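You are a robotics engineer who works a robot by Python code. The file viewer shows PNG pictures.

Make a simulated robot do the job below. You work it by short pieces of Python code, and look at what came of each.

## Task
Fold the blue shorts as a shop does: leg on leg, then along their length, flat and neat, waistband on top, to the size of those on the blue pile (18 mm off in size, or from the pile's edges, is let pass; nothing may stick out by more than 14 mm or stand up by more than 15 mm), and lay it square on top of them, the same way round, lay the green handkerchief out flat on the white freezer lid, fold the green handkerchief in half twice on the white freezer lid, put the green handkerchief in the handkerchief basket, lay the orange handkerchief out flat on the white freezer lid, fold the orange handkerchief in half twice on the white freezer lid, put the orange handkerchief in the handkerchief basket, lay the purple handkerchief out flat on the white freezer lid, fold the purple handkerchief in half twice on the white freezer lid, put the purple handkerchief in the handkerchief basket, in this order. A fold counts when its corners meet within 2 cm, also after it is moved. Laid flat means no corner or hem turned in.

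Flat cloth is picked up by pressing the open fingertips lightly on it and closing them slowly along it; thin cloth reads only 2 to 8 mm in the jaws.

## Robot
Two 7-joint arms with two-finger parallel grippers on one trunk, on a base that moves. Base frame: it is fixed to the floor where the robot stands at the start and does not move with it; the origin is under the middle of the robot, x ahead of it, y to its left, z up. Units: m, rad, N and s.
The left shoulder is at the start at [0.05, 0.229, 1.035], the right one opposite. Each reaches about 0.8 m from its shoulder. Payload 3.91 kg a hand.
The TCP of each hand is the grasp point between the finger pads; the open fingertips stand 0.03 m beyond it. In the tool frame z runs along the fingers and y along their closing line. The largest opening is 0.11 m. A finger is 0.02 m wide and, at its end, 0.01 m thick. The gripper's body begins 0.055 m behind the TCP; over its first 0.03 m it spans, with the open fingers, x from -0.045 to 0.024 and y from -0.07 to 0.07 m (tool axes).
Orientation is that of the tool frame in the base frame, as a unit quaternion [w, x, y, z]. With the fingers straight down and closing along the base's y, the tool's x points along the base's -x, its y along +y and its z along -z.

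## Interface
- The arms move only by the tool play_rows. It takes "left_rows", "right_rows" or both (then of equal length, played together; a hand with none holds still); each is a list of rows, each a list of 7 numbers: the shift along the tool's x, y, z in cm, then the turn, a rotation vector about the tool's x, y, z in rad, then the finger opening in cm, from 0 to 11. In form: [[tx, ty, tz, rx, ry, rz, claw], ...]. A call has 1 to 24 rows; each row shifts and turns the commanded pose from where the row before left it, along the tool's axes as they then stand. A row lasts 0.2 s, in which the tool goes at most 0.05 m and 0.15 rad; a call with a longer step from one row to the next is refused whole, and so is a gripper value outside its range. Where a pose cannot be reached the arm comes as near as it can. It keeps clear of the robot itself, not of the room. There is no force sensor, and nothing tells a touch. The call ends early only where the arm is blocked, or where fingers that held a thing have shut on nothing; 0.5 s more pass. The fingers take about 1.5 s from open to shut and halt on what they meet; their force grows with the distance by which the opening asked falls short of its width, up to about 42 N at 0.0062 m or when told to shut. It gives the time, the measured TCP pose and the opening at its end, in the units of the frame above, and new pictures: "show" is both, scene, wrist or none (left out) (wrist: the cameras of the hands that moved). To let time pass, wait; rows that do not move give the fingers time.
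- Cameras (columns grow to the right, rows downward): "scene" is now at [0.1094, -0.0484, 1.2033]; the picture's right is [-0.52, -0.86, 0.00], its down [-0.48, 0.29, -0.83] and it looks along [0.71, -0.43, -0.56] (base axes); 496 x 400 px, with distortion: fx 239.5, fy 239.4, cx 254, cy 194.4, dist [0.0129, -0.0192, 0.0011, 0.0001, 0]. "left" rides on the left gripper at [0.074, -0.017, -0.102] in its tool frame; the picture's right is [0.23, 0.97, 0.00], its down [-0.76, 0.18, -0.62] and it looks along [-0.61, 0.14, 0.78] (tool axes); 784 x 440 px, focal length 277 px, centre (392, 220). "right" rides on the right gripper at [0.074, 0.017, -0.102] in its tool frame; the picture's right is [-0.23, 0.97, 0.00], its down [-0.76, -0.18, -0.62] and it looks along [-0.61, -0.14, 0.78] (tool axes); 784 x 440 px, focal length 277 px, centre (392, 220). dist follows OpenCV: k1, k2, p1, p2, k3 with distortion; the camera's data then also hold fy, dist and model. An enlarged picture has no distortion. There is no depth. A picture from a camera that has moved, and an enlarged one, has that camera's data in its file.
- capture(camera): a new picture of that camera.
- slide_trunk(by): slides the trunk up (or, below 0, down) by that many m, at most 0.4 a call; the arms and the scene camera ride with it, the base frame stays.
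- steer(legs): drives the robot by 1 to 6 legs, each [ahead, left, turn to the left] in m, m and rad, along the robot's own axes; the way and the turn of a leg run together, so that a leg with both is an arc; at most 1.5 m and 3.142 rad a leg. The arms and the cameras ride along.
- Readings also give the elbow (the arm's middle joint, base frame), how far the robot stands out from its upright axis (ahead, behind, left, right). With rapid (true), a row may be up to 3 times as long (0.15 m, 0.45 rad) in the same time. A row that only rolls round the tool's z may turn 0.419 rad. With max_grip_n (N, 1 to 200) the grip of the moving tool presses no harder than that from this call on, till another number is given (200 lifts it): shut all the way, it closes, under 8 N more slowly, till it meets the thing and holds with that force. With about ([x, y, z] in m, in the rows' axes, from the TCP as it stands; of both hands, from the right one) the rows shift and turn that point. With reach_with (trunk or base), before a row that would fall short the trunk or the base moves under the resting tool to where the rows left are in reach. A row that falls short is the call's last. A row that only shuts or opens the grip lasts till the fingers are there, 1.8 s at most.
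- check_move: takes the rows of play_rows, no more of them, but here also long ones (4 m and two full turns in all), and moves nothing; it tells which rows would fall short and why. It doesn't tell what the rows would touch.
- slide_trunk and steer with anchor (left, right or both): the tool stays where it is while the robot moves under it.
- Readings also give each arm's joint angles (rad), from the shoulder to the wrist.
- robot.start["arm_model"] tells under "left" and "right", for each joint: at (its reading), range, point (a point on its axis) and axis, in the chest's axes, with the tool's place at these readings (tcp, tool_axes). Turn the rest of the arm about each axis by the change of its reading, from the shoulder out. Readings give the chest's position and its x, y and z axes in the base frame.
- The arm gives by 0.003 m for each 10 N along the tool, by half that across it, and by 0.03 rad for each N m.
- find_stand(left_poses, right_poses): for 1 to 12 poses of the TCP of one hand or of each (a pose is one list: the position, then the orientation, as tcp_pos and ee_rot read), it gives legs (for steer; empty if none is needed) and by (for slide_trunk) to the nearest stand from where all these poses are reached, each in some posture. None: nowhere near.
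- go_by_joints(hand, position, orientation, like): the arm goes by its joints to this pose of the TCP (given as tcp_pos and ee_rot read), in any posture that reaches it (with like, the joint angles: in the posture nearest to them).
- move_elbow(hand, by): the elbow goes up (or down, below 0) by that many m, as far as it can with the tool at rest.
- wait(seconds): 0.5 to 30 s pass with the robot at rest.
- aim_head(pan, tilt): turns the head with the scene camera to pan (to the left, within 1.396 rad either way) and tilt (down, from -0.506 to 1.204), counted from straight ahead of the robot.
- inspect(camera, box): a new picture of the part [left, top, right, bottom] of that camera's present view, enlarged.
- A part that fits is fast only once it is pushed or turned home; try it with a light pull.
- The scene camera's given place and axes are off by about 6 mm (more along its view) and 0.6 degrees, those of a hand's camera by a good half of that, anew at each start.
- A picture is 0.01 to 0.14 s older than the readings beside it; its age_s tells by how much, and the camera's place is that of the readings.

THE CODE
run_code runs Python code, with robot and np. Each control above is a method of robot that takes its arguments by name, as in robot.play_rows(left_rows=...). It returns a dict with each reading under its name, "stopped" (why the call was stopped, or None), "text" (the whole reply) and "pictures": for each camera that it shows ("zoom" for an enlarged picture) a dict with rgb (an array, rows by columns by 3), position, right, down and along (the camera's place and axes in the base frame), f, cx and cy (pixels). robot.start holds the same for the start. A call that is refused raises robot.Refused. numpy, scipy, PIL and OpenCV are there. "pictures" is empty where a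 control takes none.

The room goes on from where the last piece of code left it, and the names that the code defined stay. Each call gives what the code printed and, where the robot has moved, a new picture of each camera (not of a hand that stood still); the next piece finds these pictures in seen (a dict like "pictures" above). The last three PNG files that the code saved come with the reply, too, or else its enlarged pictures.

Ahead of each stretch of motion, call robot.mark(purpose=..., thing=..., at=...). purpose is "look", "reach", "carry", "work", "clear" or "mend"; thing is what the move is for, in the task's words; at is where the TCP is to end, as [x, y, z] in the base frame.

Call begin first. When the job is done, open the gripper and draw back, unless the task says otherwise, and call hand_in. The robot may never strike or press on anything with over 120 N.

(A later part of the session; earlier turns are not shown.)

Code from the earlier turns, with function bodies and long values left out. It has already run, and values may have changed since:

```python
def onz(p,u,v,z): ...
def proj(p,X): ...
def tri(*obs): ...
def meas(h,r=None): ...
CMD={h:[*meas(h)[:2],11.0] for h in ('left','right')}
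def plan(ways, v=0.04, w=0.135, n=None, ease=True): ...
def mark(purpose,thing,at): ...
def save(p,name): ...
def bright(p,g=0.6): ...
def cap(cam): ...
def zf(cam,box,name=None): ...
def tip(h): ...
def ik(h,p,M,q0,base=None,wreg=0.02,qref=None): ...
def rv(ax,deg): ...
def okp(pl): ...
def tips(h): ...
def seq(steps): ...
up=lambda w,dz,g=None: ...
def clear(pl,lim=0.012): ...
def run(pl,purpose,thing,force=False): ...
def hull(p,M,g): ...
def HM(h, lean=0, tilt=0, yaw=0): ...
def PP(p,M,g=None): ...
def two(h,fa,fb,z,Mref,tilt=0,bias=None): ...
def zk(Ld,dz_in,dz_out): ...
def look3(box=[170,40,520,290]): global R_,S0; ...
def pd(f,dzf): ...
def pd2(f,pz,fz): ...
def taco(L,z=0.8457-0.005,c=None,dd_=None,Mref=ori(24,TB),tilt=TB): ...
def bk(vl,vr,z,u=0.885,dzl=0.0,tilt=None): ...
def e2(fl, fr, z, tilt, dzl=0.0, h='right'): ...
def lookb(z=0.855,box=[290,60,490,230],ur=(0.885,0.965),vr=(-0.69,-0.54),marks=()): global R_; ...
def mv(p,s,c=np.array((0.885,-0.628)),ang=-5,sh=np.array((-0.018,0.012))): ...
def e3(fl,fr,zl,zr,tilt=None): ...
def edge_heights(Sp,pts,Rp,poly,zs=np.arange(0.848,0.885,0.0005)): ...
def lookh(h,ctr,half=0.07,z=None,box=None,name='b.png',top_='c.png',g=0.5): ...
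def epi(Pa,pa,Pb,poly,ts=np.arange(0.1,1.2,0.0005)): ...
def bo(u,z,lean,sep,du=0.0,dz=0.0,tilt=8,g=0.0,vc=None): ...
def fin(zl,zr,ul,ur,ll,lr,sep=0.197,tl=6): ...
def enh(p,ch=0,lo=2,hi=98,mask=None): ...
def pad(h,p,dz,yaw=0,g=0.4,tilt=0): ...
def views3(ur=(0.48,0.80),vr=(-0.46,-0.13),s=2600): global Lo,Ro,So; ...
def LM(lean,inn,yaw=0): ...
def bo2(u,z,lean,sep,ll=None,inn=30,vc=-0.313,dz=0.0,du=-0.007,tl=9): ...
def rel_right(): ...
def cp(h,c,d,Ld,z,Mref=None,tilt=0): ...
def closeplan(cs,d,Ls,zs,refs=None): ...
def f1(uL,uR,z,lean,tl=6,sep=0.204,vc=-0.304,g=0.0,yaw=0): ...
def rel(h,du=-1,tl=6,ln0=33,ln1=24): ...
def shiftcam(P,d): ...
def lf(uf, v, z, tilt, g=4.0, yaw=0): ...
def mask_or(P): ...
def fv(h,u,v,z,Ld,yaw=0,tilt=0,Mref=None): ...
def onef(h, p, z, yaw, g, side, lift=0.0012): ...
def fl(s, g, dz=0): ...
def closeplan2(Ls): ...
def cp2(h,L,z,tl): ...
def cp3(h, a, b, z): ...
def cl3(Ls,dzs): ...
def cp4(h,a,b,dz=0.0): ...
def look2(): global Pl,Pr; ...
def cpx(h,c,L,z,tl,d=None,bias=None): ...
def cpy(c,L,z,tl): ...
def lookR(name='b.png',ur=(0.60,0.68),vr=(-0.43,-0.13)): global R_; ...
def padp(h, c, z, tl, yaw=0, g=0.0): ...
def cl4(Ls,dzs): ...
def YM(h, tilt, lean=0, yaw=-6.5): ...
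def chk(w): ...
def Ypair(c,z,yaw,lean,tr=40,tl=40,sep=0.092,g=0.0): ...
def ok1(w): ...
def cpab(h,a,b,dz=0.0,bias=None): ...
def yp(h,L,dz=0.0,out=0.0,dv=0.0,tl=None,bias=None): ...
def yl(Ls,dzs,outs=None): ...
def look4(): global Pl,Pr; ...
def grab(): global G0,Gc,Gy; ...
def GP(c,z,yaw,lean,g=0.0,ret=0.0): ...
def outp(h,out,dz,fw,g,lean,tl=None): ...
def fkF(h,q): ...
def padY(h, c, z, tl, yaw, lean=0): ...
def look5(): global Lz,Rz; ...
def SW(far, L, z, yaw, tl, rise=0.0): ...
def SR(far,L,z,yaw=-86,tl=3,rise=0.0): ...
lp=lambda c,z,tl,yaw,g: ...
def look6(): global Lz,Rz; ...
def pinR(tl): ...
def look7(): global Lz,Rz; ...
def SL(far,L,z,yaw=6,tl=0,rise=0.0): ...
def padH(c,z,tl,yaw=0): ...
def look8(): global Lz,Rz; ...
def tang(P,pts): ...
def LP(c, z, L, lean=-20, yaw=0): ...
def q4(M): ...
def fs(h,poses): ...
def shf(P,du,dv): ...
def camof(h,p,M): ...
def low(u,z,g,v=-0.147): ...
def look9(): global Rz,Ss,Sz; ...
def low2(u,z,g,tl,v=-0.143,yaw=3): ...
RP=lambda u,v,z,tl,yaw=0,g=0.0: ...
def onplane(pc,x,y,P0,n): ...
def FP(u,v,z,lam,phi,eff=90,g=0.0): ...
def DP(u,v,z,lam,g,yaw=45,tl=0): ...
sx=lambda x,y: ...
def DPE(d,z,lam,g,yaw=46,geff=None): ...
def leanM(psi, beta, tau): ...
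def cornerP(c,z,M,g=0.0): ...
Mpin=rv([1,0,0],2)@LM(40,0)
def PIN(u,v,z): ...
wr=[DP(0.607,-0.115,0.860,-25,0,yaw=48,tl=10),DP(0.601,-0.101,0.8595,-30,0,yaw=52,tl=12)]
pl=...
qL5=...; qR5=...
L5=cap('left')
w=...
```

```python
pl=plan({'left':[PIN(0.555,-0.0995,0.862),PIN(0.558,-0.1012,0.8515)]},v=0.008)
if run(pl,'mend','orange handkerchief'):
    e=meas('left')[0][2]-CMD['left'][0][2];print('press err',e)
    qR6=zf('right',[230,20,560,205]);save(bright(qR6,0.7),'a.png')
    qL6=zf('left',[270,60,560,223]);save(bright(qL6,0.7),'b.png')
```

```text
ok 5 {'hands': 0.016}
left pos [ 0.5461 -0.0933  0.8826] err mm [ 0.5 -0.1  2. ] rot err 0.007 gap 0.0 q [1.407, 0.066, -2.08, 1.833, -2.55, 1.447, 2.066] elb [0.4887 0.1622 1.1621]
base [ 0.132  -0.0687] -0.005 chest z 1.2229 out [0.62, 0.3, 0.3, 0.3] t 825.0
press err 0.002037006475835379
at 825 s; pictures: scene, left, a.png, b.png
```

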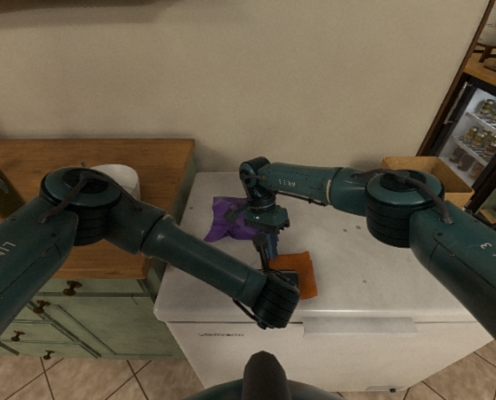

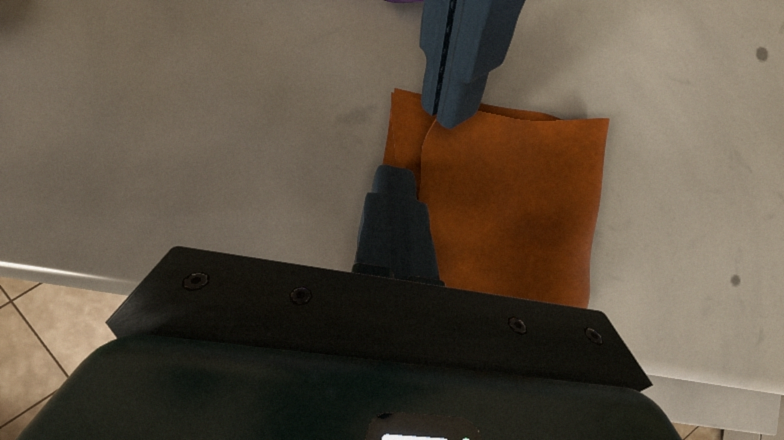

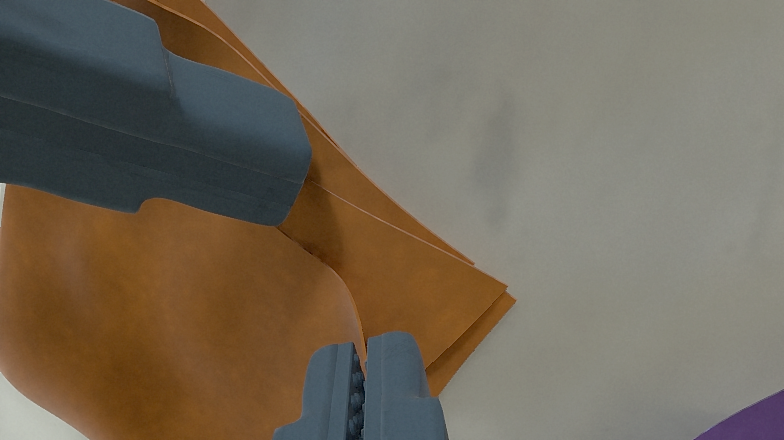

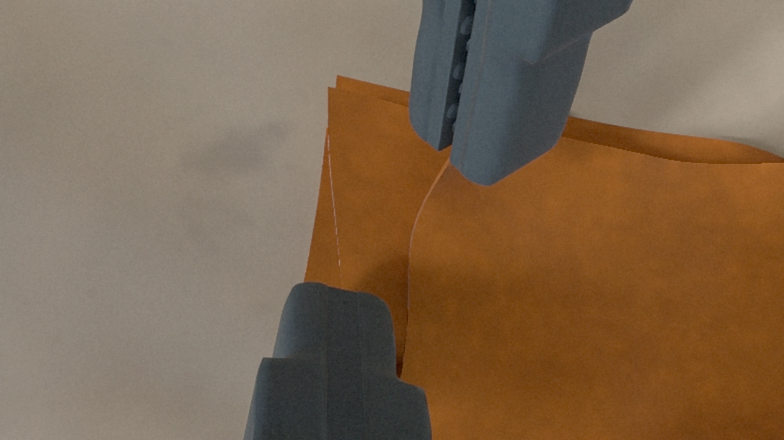

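```python
pl=plan({'right':[DP(0.603,-0.0985,0.859,-30,0,yaw=52,tl=12)]},v=0.004)
if run(pl,'mend','orange handkerchief'):
    qR7=zf('right',[230,20,560,205]);save(bright(qR7,0.7),'a.png')
    qL7=zf('left',[330,60,650,240]);save(bright(qL7,0.7),'b.png')
```

```text
ok 5 {'hands': 0.019, 'right-purple': 0.01}
right pos [ 0.6167 -0.0911  0.8855] err mm [-0.2 -0.4  1.1] rot err 0.003 gap 0.0017 q [1.304, -0.281, -1.901, 0.332, -1.346, 1.799, -1.798] elb [ 0.4634 -0.1951  1.139 ]
base [ 0.132  -0.0687] -0.005 chest z 1.2227 out [0.63, 0.3, 0.3, 0.3] t 826.2
at 826 s; pictures: scene, right, a.png, b.png
```

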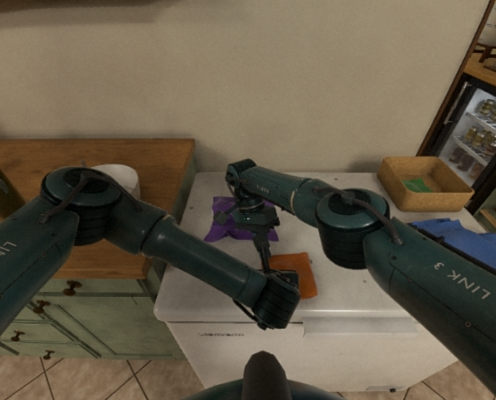

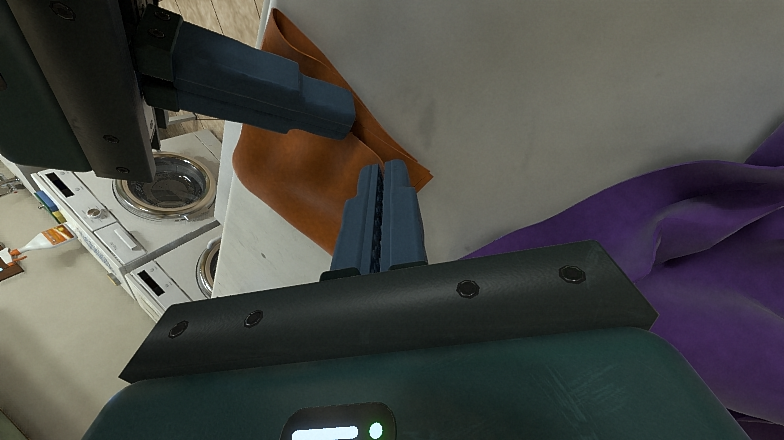

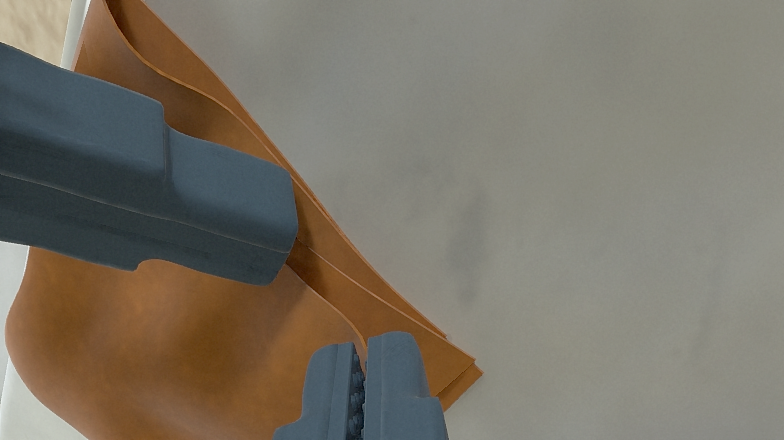

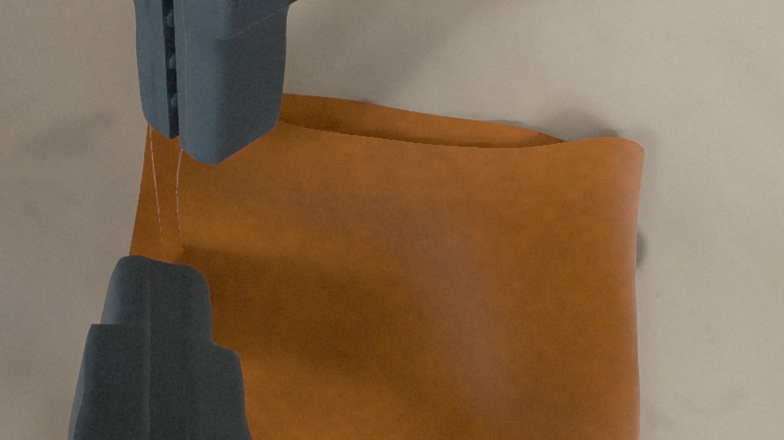

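```python
J0=np.array([0.603,-0.0985]);d2=np.array([np.cos(np.radians(52)),np.sin(np.radians(52))])
def WP(d,z,lam,tl,g=0.8):
    M=HM('right',lam,tl,52);E=np.array([*(J0+d*d2),z]);return PP(E+M[:,1]*g/200,M,g)
pl=seq([({'left':[PIN(0.557,-0.099,0.862),PIN(0.53,-0.088,0.877),PIN(0.497,-0.090,0.874)]},dict(v=0.016)),
        ({'right':[WP(0,0.8595,-29,11)]},dict(raw=True)),
        ({'right':[WP(0.005,0.854,-12,4),WP(0.013,0.8505,-2,0),WP(0.0155,0.847,0,0)]},dict(v=0.005,w=0.08)),
        ({'right':[WP(0.017,0.86,0,0),PP((0.595,-0.13,0.895),HM('right',0,6,25),3.0)]},dict(v=0.018,w=0.12))])
print(okp(pl),clear(pl),len(pl['left']))
```

```text
ok {'hands': 0.022, 'right-purple': 0.01} 19
at 826 s; pictures: scene
```

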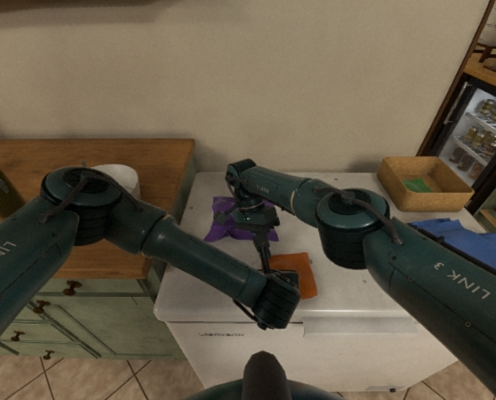

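```python
run(pl,'mend','orange handkerchief')
R8=cap('right');uv=proj(R8,[[0.605,-0.09,0.846]])[0];print(uv)
qR8=zf('right',[uv[0]-120,max(0,uv[1]-68),uv[0]+120,max(0,uv[1]-68)+135]);save(bright(qR8,0.7),'a.png')
qL8=zf('left',[330,0,640,240]);save(bright(qL8,0.7),'b.png')
```

```text
ok 19 {'hands': 0.022, 'right-purple': 0.01}
right pos [ 0.596  -0.1331  0.9258] err mm [-0.3 -0.3  1. ] rot err 0.004 gap 0.0302 q [1.538, 0.415, -1.861, 1.574, -1.522, 1.196, -0.869] elb [ 0.4723 -0.4068  1.2052]
left pos [ 0.4849 -0.0819  0.9029] err mm [ 0.3  0.1 -0.2] rot err 0.006 gap 0.0 q [1.415, 0.059, -2.077, 2.053, -2.538, 1.627, 2.187] elb [0.4895 0.1606 1.1629]
base [ 0.132  -0.0687] -0.005 chest z 1.2205 out [0.53, 0.3, 0.3, 0.4] t 830.6
[416.6826  90.2928]
at 831 s; pictures: scene, right, left, a.png, b.png
```

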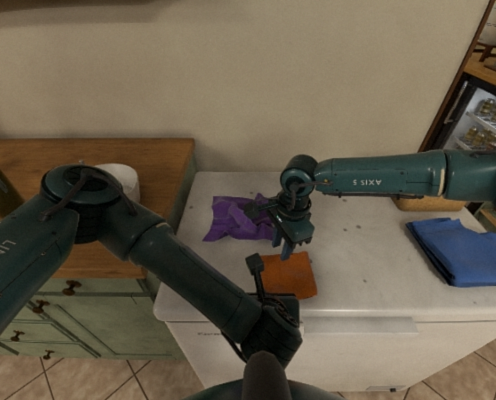

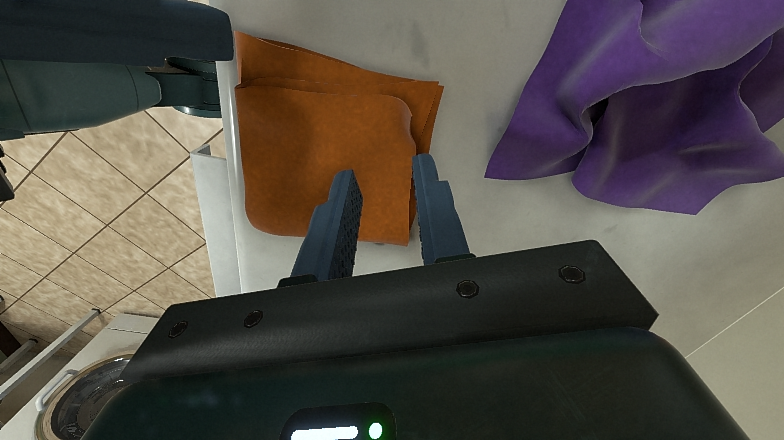

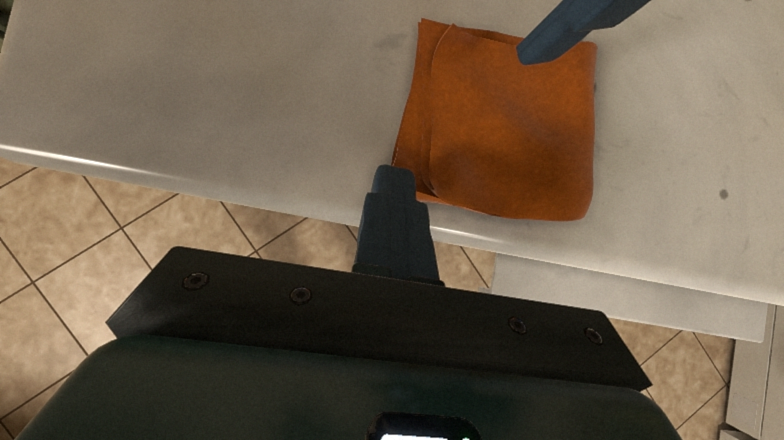

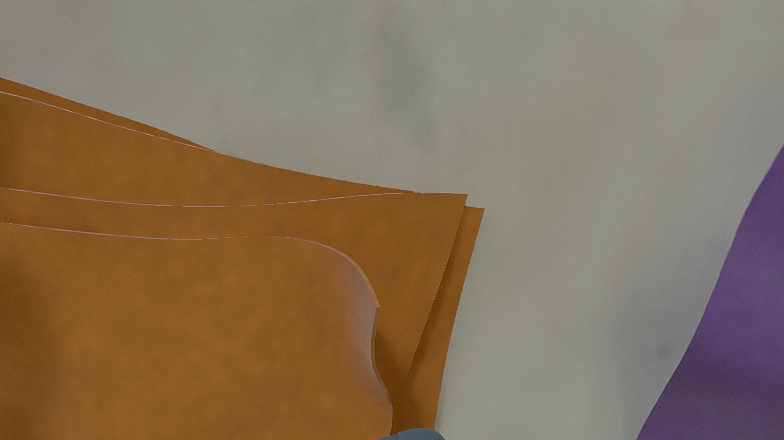

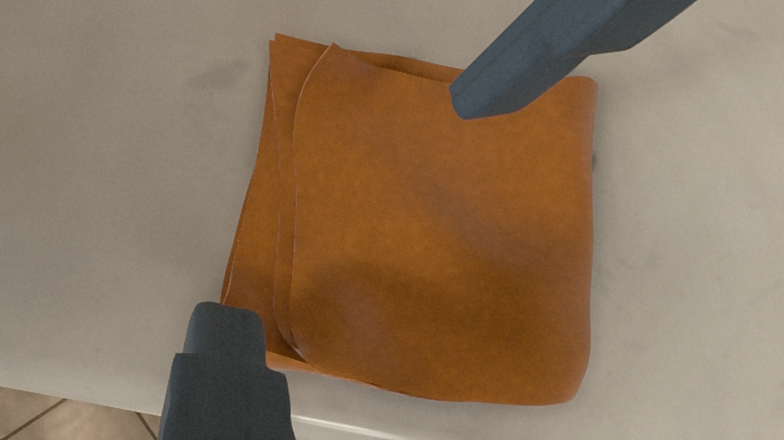

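```python
qL8s=shiftcam(qL8,np.array([0,-0.001,-0.009]))
for nm,a,b in [('FL',(379,306),(333,44)),('cB',(467,194),(271,41)),('cA',(484,209),(276,34))]:
    print(nm,tri((qR8,*a),(qL8s,*b)))
for a in [(300,238),(340,252),(365,278),(372,360),(392,405),(200,239),(0,223)]: print(a,onz(qR8,*a,0.848))
```

```text
FL (array([ 0.6042, -0.1016,  0.8652]), [0.0, 0.0])
cB (array([ 0.6176, -0.0831,  0.8429]), [0.0005, 0.0005])
cA (array([ 0.6218, -0.0849,  0.8413]), [0.0003, 0.0003])
(300, 238) [ 0.588  -0.0961  0.848 ]
(340, 252) [ 0.596 -0.097  0.848]
(365, 278) [ 0.6018 -0.1005  0.848 ]
(372, 360) [ 0.6069 -0.1155  0.848 ]
(392, 405) [ 0.6132 -0.1237  0.848 ]
(200, 239) [ 0.5693 -0.1003  0.848 ]
(0, 223) [ 0.5316 -0.1055  0.848 ]
at 831 s; pictures: none, as the robot has not moved
```

```python
def BR(v,z,g=7.0,u=0.562,tl=3): return PP((u,v,z),HM('right',0,tl,0),g)
pl=plan({'right':[BR(-0.18,0.885,6.0),BR(-0.191,0.866),BR(-0.191,0.853)],
         'left':[PIN(0.503,-0.092,0.868),PIN(0.505,-0.092,0.858),PIN(0.505,-0.092,0.851)]},v=0.014,w=0.10)
if run(pl,'mend','orange handkerchief'):
    qL9=zf('left',[330,0,680,260]);save(bright(qL9,0.7),'b.png')
```

```text
ok 7 {'hands': 0.004}
right pos [ 0.5614 -0.1933  0.8838] err mm [-0.6 -0.7  0.8] rot err 0.003 gap 0.0705 q [1.494, 0.586, -1.951, 1.768, -1.709, 1.121, -0.358] elb [ 0.4493 -0.4554  1.1929]
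left pos [ 0.4928 -0.0843  0.8818] err mm [ 0.2 -0.3  1.7] rot err 0.009 gap 0.0 q [1.379, 0.052, -2.108, 1.984, -2.583, 1.585, 2.18] elb [0.4865 0.1572 1.151 ]
base [ 0.132  -0.0687] -0.005 chest z 1.2208 out [0.49, 0.3, 0.3, 0.45] t 832.4
at 832 s; pictures: scene, right, left, b.png
```

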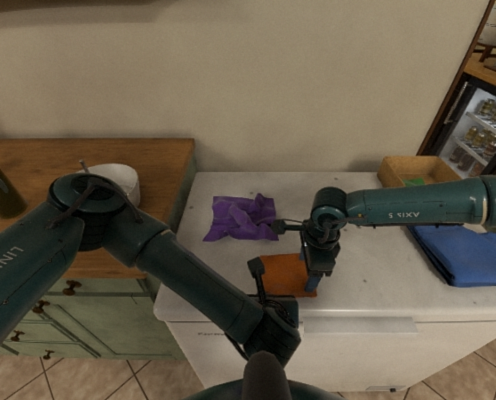

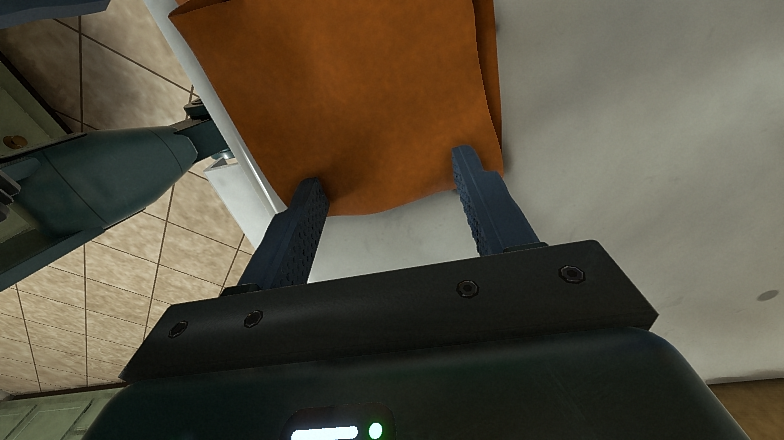

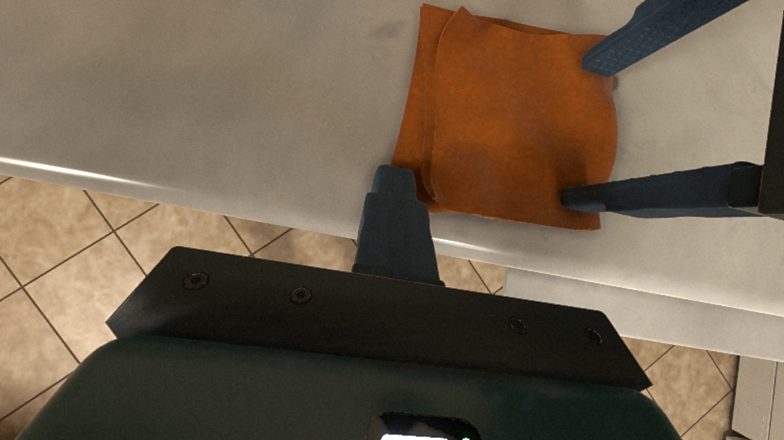

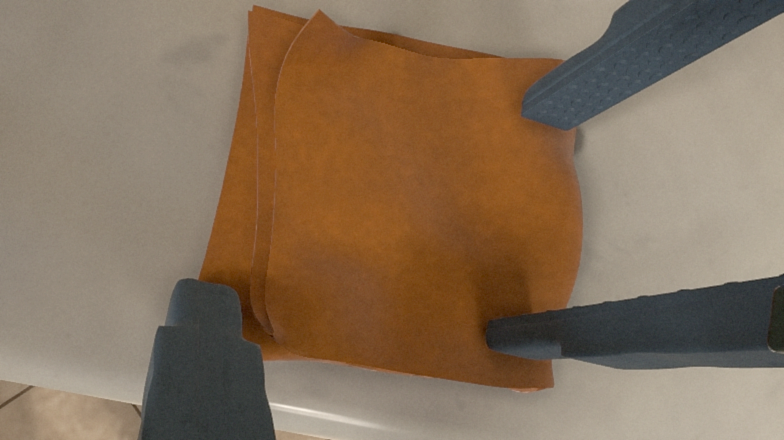

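```python
pl=plan({'right':[BR(-0.178,0.8525)]},v=0.003)
if run(pl,'mend','orange handkerchief'):
    qL10=zf('left',[330,0,680,260]);save(bright(qL10,0.7),'b.png')
    for q_,a in [(qL9,(252,12)),(qL9,(252,290))]: print(onz(q_,*a,0.855))
```

```text
ok 5 {'hands': -0.0}
NOT RUN
at 832 s; pictures: scene
```

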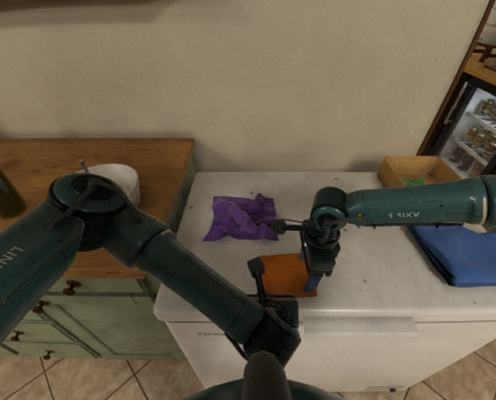

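```python
pl=plan({'right':[BR(-0.177,0.854,tl=14)]},v=0.003,w=0.05)
if run(pl,'mend','orange handkerchief'):
    qL10=zf('left',[330,0,680,260]);save(bright(qL10,0.7),'b.png')
```

```text
ok 4 {'hands': 0.005}
right pos [ 0.5615 -0.1838  0.8829] err mm [-0.5  0.4 -0.2] rot err 0.004 gap 0.0705 q [1.433, 0.674, -1.892, 1.78, -1.656, 0.977, -0.466] elb [ 0.4324 -0.4769  1.1799]
base [ 0.132  -0.0687] -0.005 chest z 1.2206 out [0.49, 0.3, 0.3, 0.48] t 834.4
at 834 s; pictures: scene, right, b.png
```

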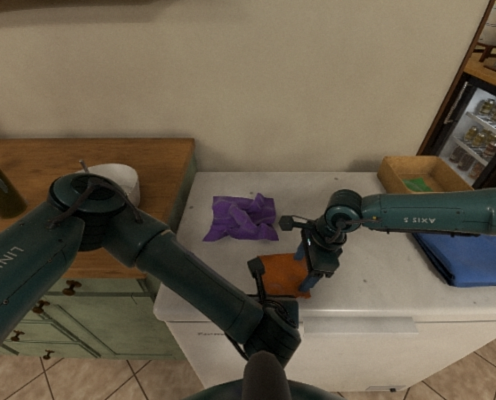

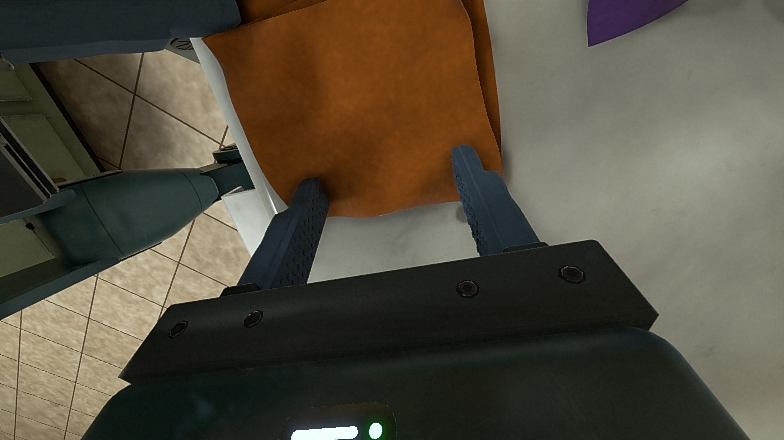

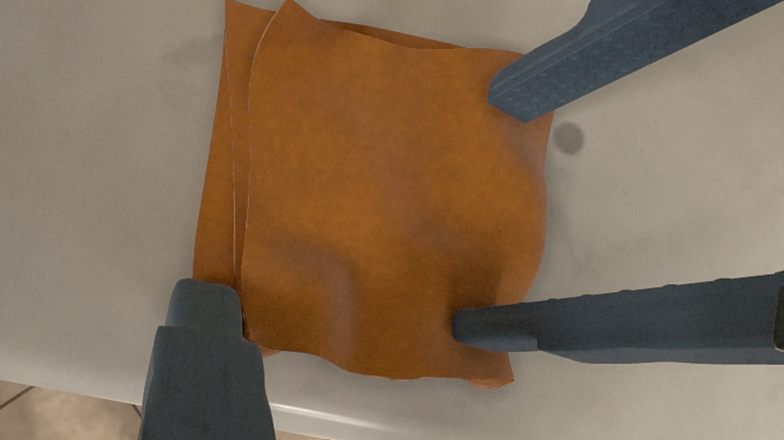

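```python
pl=seq([({'right':[BR(-0.181,0.858,tl=14),BR(-0.181,0.872,tl=12)]},dict(v=0.007)),
        ({'right':[PP((0.585,-0.14,0.89),HM('right',0,6,25),2.0)],'left':[PIN(0.503,-0.098,0.882)]},dict(v=0.016,w=0.11))])
if run(pl,'mend','orange handkerchief'):
    qR11=zf('right',[200,0,520,260]);save(bright(qR11,0.7),'a.png')
    qL11=zf('left',[300,0,650,260]);save(bright(qL11,0.7),'b.png')
```

```text
ok 8 {'hands': 0.012}
right pos [ 0.5861 -0.143   0.92  ] err mm [-0.2 -0.2  0.2] rot err 0.004 gap 0.02 q [1.525, 0.454, -1.873, 1.623, -1.548, 1.178, -0.855] elb [ 0.4691 -0.4177  1.204 ]
left pos [ 0.4908 -0.0898  0.9109] err mm [ 0.1  0.2 -0.2] rot err 0.007 gap 0.0 q [1.419, 0.052, -2.047, 2.03, -2.52, 1.627, 2.157] elb [0.4896 0.1571 1.1659]
base [ 0.132  -0.0687] -0.005 chest z 1.2226 out [0.52, 0.3, 0.3, 0.42] t 836.4
at 836 s; pictures: scene, right, left, a.png, b.png
```

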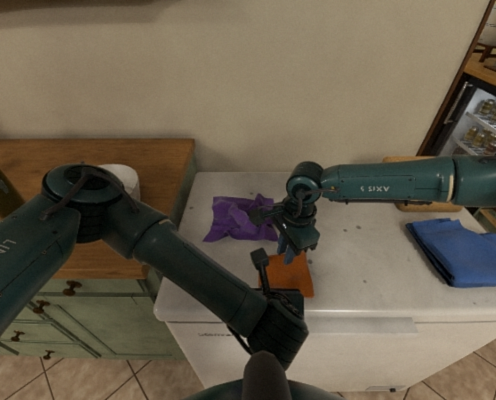

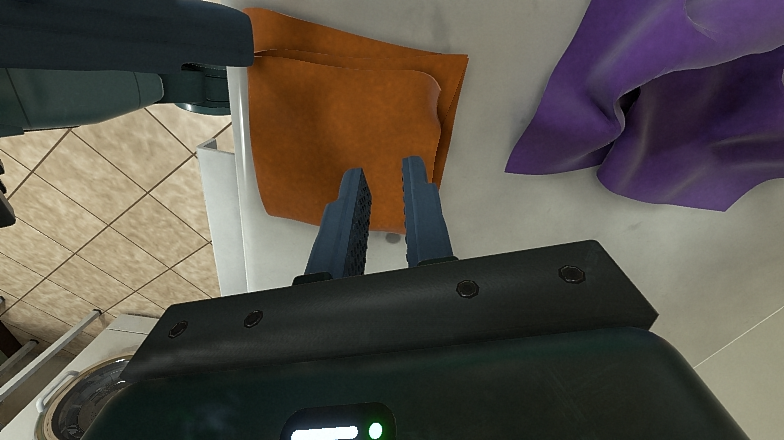

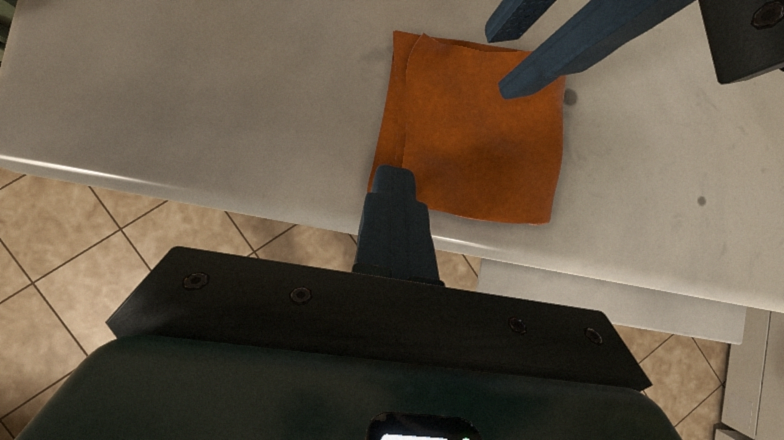

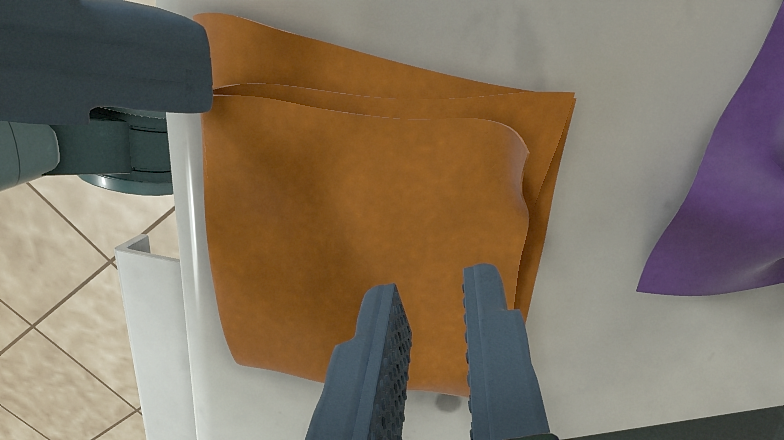

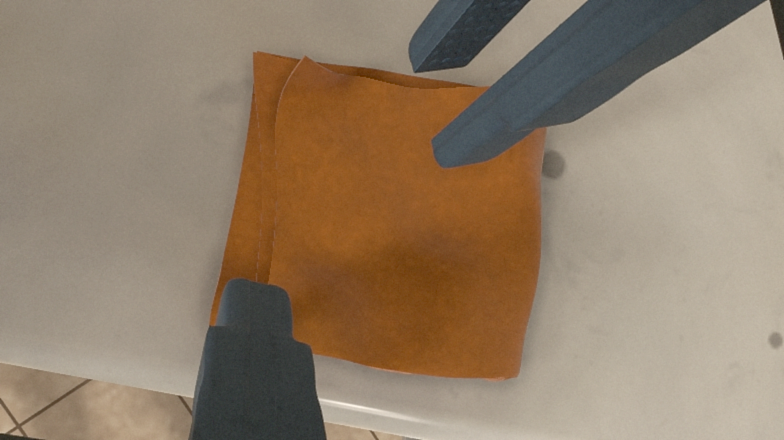

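```python
qL11s=shiftcam(qL11,np.array([0,-0.001,-0.009]))
for nm,a,b in [('FL',(529,152),(305,57)),('cB',(574,93),(254,52))]:
    print(nm,tri((qR11,*a),(qL11s,*b)))
for a,z in [((197,15),0.847),((197,15),0.853),((214,92),0.853),((214,92),0.86),((214,92),0.866),((480,120),0.848),((525,215),0.848),((260,84),0.853)]: print(a,onz(qR11,*a,z))
```

```text
FL (array([ 0.6055, -0.0941,  0.8658]), [0.0002, 0.0002])
cB (array([ 0.6183, -0.0757,  0.8444]), [0.0002, 0.0002])
(197, 15) [ 0.4957 -0.08    0.847 ]
(197, 15) [ 0.4984 -0.08    0.853 ]
(214, 92) [ 0.5024 -0.0996  0.853 ]
(214, 92) [ 0.5055 -0.0987  0.86  ]
(214, 92) [ 0.5081 -0.098   0.866 ]
(480, 120) [ 0.5892 -0.0896  0.848 ]
(525, 215) [ 0.6134 -0.1166  0.848 ]
(260, 84) [ 0.5172 -0.0942  0.853 ]
at 836 s; pictures: none, as the robot has not moved
```

```python
C2=np.array([0.6005,-0.1015]);d3=np.array([np.cos(np.radians(50)),np.sin(np.radians(50))])
def AP(d,z): return PP((*(C2+(d-0.0095)*d3),z),HM('right',0,0,-40),0.0)
def PINC(u,v,z): return PIN(u,v-0.009,z)
pl=seq([({'right':[PP((0.588,-0.122,0.882),HM('right',0,2,-15),0.5),AP(-0.003,0.863)],'left':[PINC(0.512,-0.108,0.884),PINC(0.526,-0.112,0.868)]},dict(v=0.014,w=0.13)),
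        ({'right':[AP(0.006,0.861),AP(0.012,0.857),AP(0.0165,0.8515),AP(0.021,0.849),AP(0.023,0.846)],
          'left':[PINC(0.522,-0.110,0.864),PINC(0.517,-0.107,0.860),PINC(0.513,-0.104,0.858),PINC(0.510,-0.102,0.857),PINC(0.509,-0.101,0.8535)]},dict(v=0.005))])
if run(pl,'mend','orange handkerchief'):
    qR12=zf('right',[270,90,510,225]);save(bright(qR12,0.7),'a.png')
    qL12=zf('left',[300,0,650,260]);save(bright(qL12,0.7),'b.png')
```

```text
ok 16 {'hands': 0.011}
right pos [ 0.609  -0.0914  0.8774] err mm [-0.2 -0.3  1.4] rot err 0.002 gap 0.0 q [1.449, 0.199, -1.909, 1.36, -1.614, 1.192, 0.312] elb [ 0.4867 -0.3415  1.1789]
left pos [ 0.4974 -0.1022  0.8832] err mm [ 0.8 -0.2  0.6] rot err 0.01 gap 0.0 q [1.368, 0.007, -2.089, 1.922, -2.562, 1.578, 2.159] elb [0.4859 0.1432 1.1511]
base [ 0.1321 -0.0688] -0.007 chest z 1.2233 out [0.56, 0.3, 0.3, 0.34] t 839.9
at 840 s; pictures: scene, right, left, a.png, b.png
```

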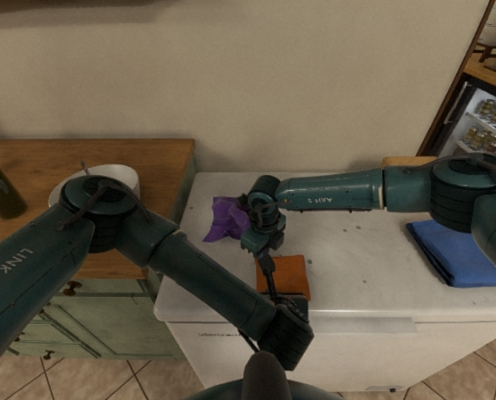

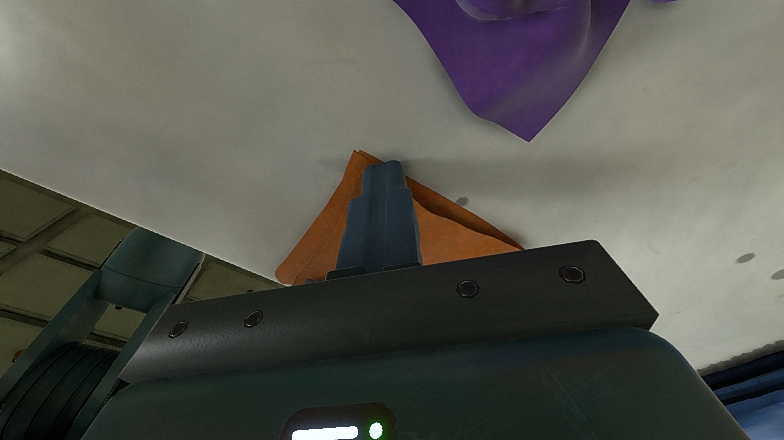

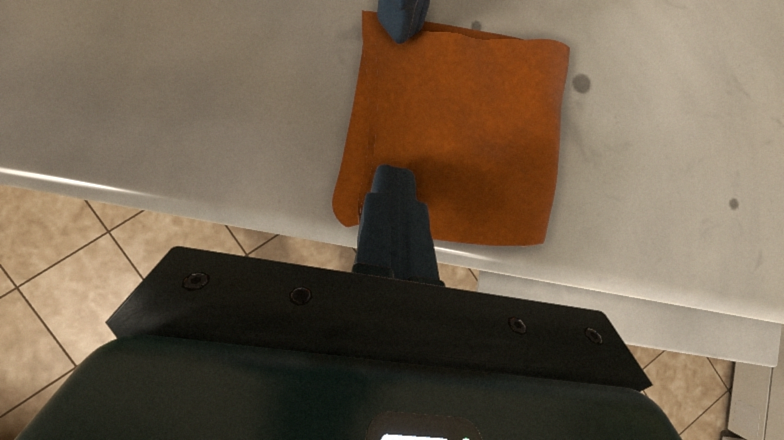

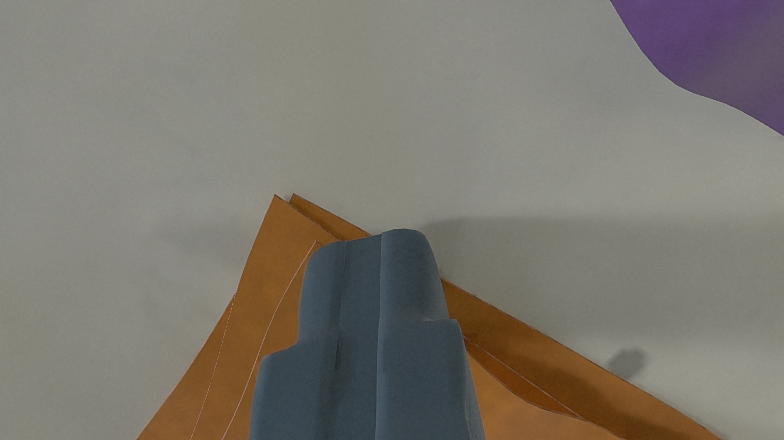

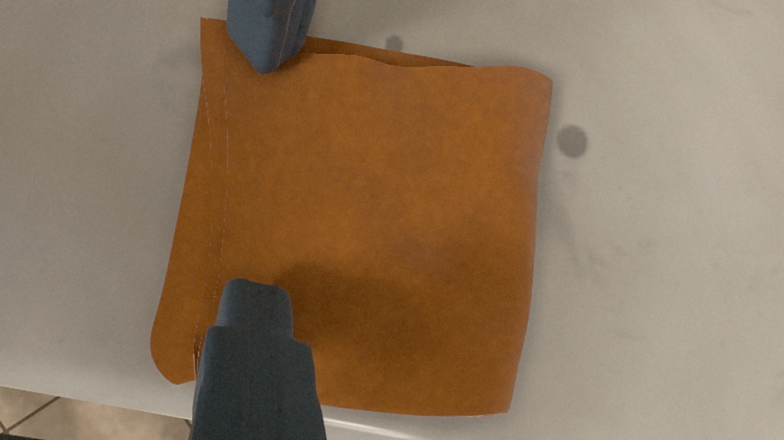

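```python
mark('mend','orange handkerchief',CMD['right'][0])
last=robot.wait(seconds=15)
pl=plan({'right':[up(tuple(CMD['right']),0.012),PP((0.598,-0.112,0.885),HM('right',0,0,-40),0.0)],'left':[up(tuple(CMD['left']),0.012),PINC(0.503,-0.112,0.885)]},v=0.012)
if run(pl,'mend','orange handkerchief'):
    qR13=zf('right',[270,50,510,185]);save(bright(qR13,0.7),'a.png')
    qL13=zf('left',[280,0,630,260]);save(bright(qL13,0.7),'b.png')
```

```text
ok 4 {'hands': 0.028}
right pos [ 0.5975 -0.1123  0.9149] err mm [-0.5 -0.3 -0.1] rot err 0.003 gap 0.0 q [1.525, 0.3, -1.888, 1.52, -1.599, 1.237, 0.354] elb [ 0.483  -0.3726  1.2029]
left pos [ 0.4909 -0.1126  0.9132] err mm [ 0.3  0.4 -0.9] rot err 0.008 gap 0.0 q [1.405, -0.012, -2.018, 1.965, -2.494, 1.637, 2.14] elb [0.4884 0.1366 1.164 ]
base [ 0.132  -0.0687] -0.005 chest z 1.2233 out [0.55, 0.3, 0.3, 0.37] t 856.2
at 856 s; pictures: scene, right, left, a.png, b.png
```

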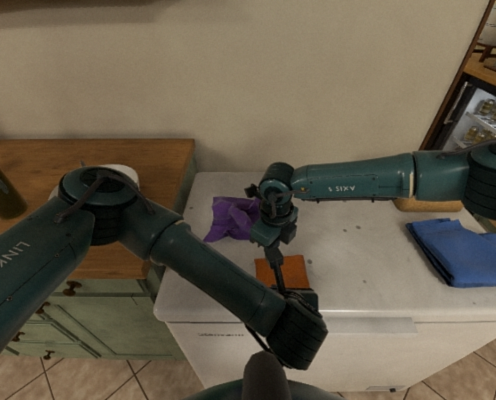

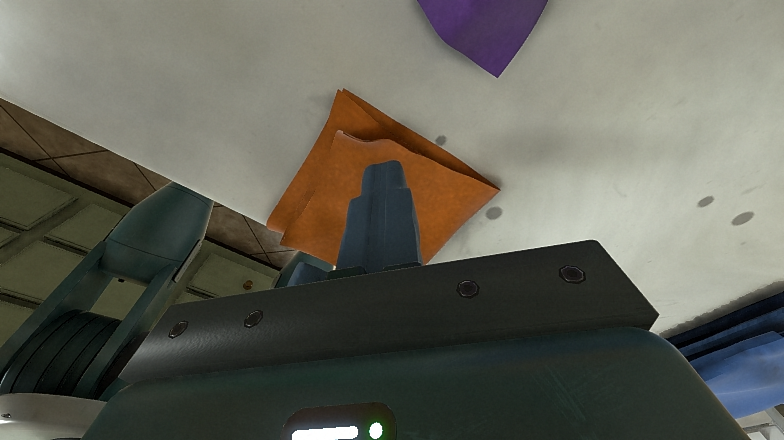

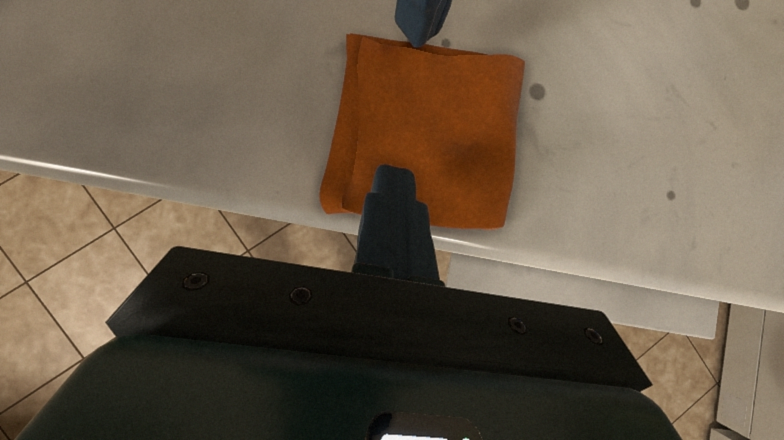

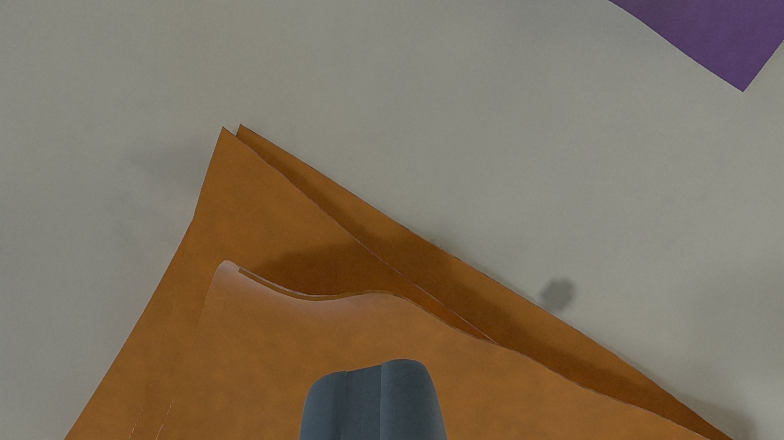

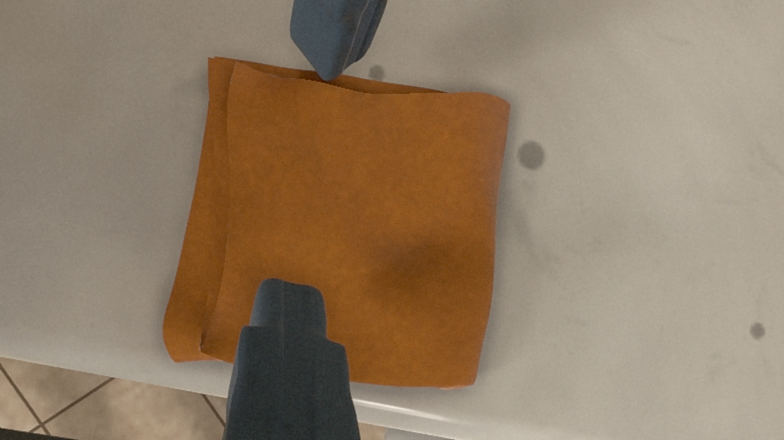

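```python
qL13s=shiftcam(qL13,np.array([0,-0.001,-0.009]));res={}
for nm,a,b in [('FL',(226,261),(237,62)),('cB',(223,127),(209,59)),('cA',(240,124),(213,57))]:
    res[nm],e=tri((qR13,*a),(qL13s,*b));print(nm,res[nm],e)
print(np.linalg.norm(res['FL']-res['cB']),np.linalg.norm(res['FL']-res['cA']))
R13=cap('right')
q3=zf('right',[235,190,345,270]);save(bright(q3,0.7),'a.png')
q4=zf('left',[300,170,400,235]);save(bright(q4,0.7),'b.png')
q5=zf('left',[320,15,420,71]);save(bright(q5,0.7),'c.png')
```

```text
FL [ 0.5978 -0.0809  0.8641] [0.0012, 0.0012]
cB [ 0.6101 -0.0686  0.8441] [0.0002, 0.0002]
cA [ 0.6119 -0.0703  0.8432] [0.0003, 0.0003]
0.026484413949243394 0.027392281312033542
at 856 s; pictures: a.png, b.png, c.png
```

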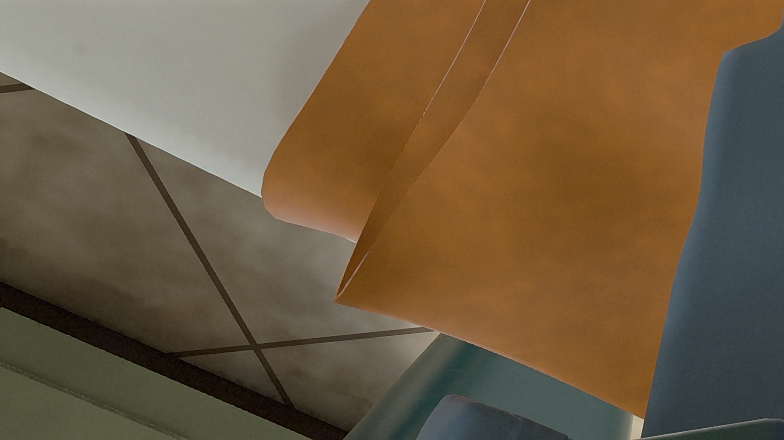

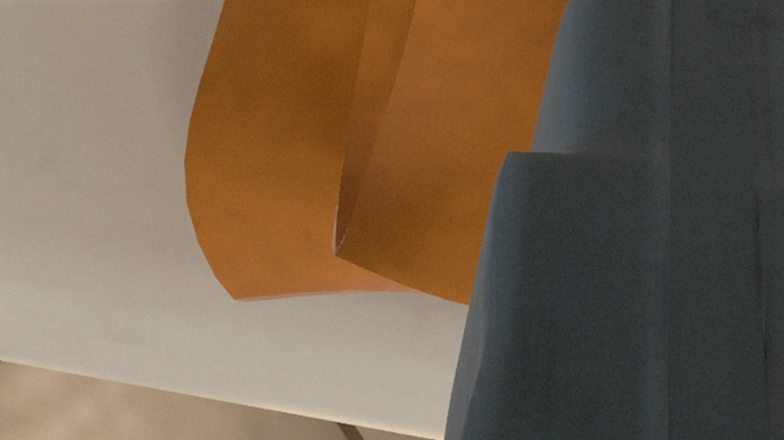

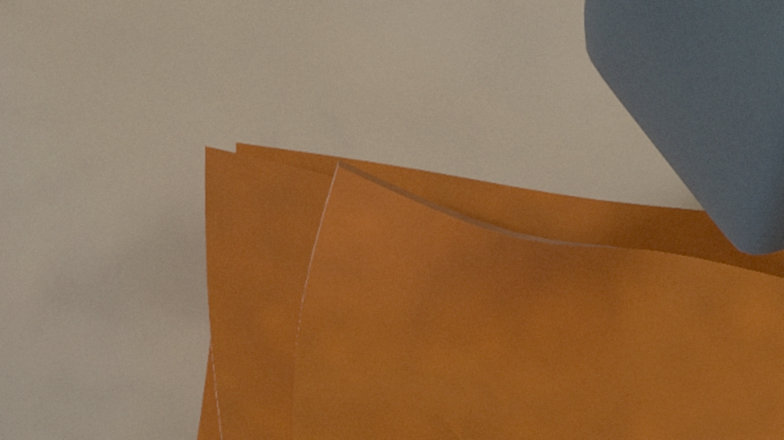

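```python
print(tri((qR13,240,270),(qL13s,237,62)))
q5s=shiftcam(q5,np.array([0,-0.001,-0.009]))
print(tri((qR13,240,270),(q5s,338,163)),tri((qR13,226,261),(q5s,338,163)))
q4s=shiftcam(q4,np.array([0,-0.001,-0.009]))
print('topend',tri((q3,336,301),(q4s,335,255)),'botend',tri((q3,263,200),(q4s,235,299)))
qL=np.array(last['left_joint angles'])
for az in (50,60,70):
    d_=np.array([np.cos(np.radians(az)),np.sin(np.radians(az))]);out=[];qq=qL.copy()
    for (d,z,lam) in [(0.015,0.885,-35),(0,0.862,-35),(-0.012,0.892,-45),(-0.035,0.915,-55),(-0.04,0.917,-62)]:
        w=PP((*(np.array([0.592,-0.087])+d*d_),z),HM('left',lam,0,az),0)
        qq,e1,e2_,el=ik('left',w[0],w[1],qq);out.append([round(float(x),2) for x in (e1*1000,qq[3],qq[5],qq[6],hull(*w)[:,2].min()*100)])
    print(az,out)
```

```text
(array([ 0.5978, -0.0823,  0.8645]), [0.0001, 0.0001])
(array([ 0.598 , -0.0822,  0.865 ]), [0.0002, 0.0002]) (array([ 0.598 , -0.0808,  0.8646]), [0.0012, 0.0012])
topend (array([ 0.4936, -0.0878,  0.8642]), [0.0004, 0.0004]) botend (array([ 0.4882, -0.0756,  0.8471]), [0.0018, 0.0018])
50 [[0.05, 1.1, 1.52, 0.04, 90.04], [0.0, 1.09, 1.48, 0.04, 87.74], [0.0, 1.05, 1.54, -0.0, 89.91], [0.0, 1.03, 1.57, -0.02, 90.23], [0.0, 0.95, 1.61, -0.08, 89.07]]
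60 [[0.04, 1.24, 1.41, 0.24, 90.04], [0.0, 1.22, 1.36, 0.23, 87.74], [0.0, 1.2, 1.4, 0.18, 89.91], [0.0, 1.19, 1.41, 0.14, 90.23], [0.0, 1.12, 1.43, 0.06, 89.07]]
70 [[0.04, 1.38, 1.28, 0.45, 90.04], [0.0, 1.34, 1.24, 0.44, 87.74], [0.0, 1.34, 1.24, 0.36, 89.91], [0.0, 1.33, 1.23, 0.29, 90.23], [0.0, 1.28, 1.23, 0.19, 89.07]]
at 856 s; pictures: none, as the robot has not moved
```

```python
AZ=55;dL=np.array([np.cos(np.radians(AZ)),np.sin(np.radians(AZ)),0]);TIPL=np.array([0.598,-0.081,0.874])
def LPin(depth,lam,g,off=0.003,tipp=None):
    # flap tip 'depth' inside the jaws, 'off' from the lower (outer) pad
    M=HM('left',lam,0,AZ);t=TIPL if tipp is None else tipp
    yo=M[:,1]*np.sign(M[:,1]@dL)   # toward the outer finger
    return PP(t+M[:,2]*depth-yo*(g/200-off),M,g)
pl=plan({'right':[PP((0.585,-0.17,0.91),HM('right',0,10,-25),0.0),PP((0.56,-0.225,0.915),HM('right',0,24,-5),0.0),PP((0.555,-0.235,0.915),HM('right',0,28,0),0.0)],
         'left':[PP((0.52,-0.09,0.905),LM(22,5,-8),0.5),PP((0.575,-0.07,0.915),rv([0,0,1],0)@leanM(-25,70,14),1.2),LPin(-0.012,-28,1.6,0.005)]},v=0.03,w=0.125)
print(okp(pl),clear(pl),len(pl['left']))
```

```text
ok {'hands': -0.005} 10
at 856 s; pictures: scene
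```

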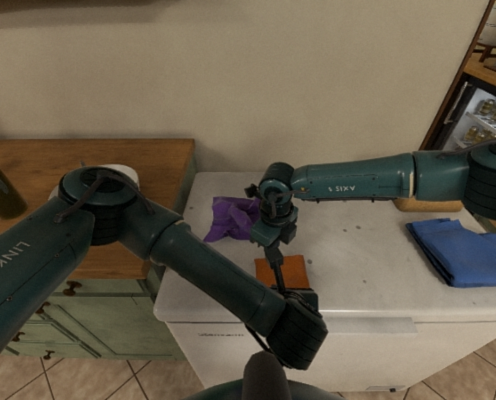

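```python
pl=plan({'right':[PP((0.585,-0.21,0.915),HM('right',0,18,-15),0.0),PP((0.555,-0.25,0.915),HM('right',0,30,0),0.0),PP((0.555,-0.25,0.915),HM('right',0,30,0),0.0)],
         'left':[PP((0.515,-0.075,0.905),LM(30,5,-5),0.4),PP((0.575,-0.06,0.915),leanM(-25,70,16),1.2),LPin(-0.012,-28,1.6,0.005)]},v=0.03,w=0.125)
if run(pl,'mend','orange handkerchief'):
    qL14=zf('left',[290,90,510,214]);save(bright(qL14,0.7),'a.png')
    R14=cap('right');uv=proj(R14,[[0.598,-0.082,0.862]])[0];print(uv)
    qR14=zf('right',[uv[0]-80,max(0,uv[1]-45),uv[0]+80,max(0,uv[1]-45)+90]);save(bright(qR14,0.7),'b.png')
    print(proj(qL14,[TIPL]))
```

```text
ok 12 {'hands': 0.02}
right pos [ 0.5546 -0.2652  0.9404] err mm [-0.4 -0.2 -0.6] rot err 0.006 gap 0.0 q [1.41, 1.059, -1.756, 1.866, -1.312, 0.927, -0.932] elb [ 0.348  -0.5597  1.193 ]
left pos [ 0.6082 -0.0668  0.9115] err mm [ 0.4  0.2 -1. ] rot err 0.004 gap 0.0151 q [1.36, 0.305, -1.71, 1.236, -1.197, 1.182, 0.188] elb [0.4791 0.233  1.1569]
base [ 0.132  -0.0687] -0.005 chest z 1.2238 out [0.6, 0.3, 0.37, 0.56] t 859.1
[ 408.8481 -102.1996]
[[348.2925 288.8776]]
at 859 s; pictures: scene, right, left, a.png, b.png
```

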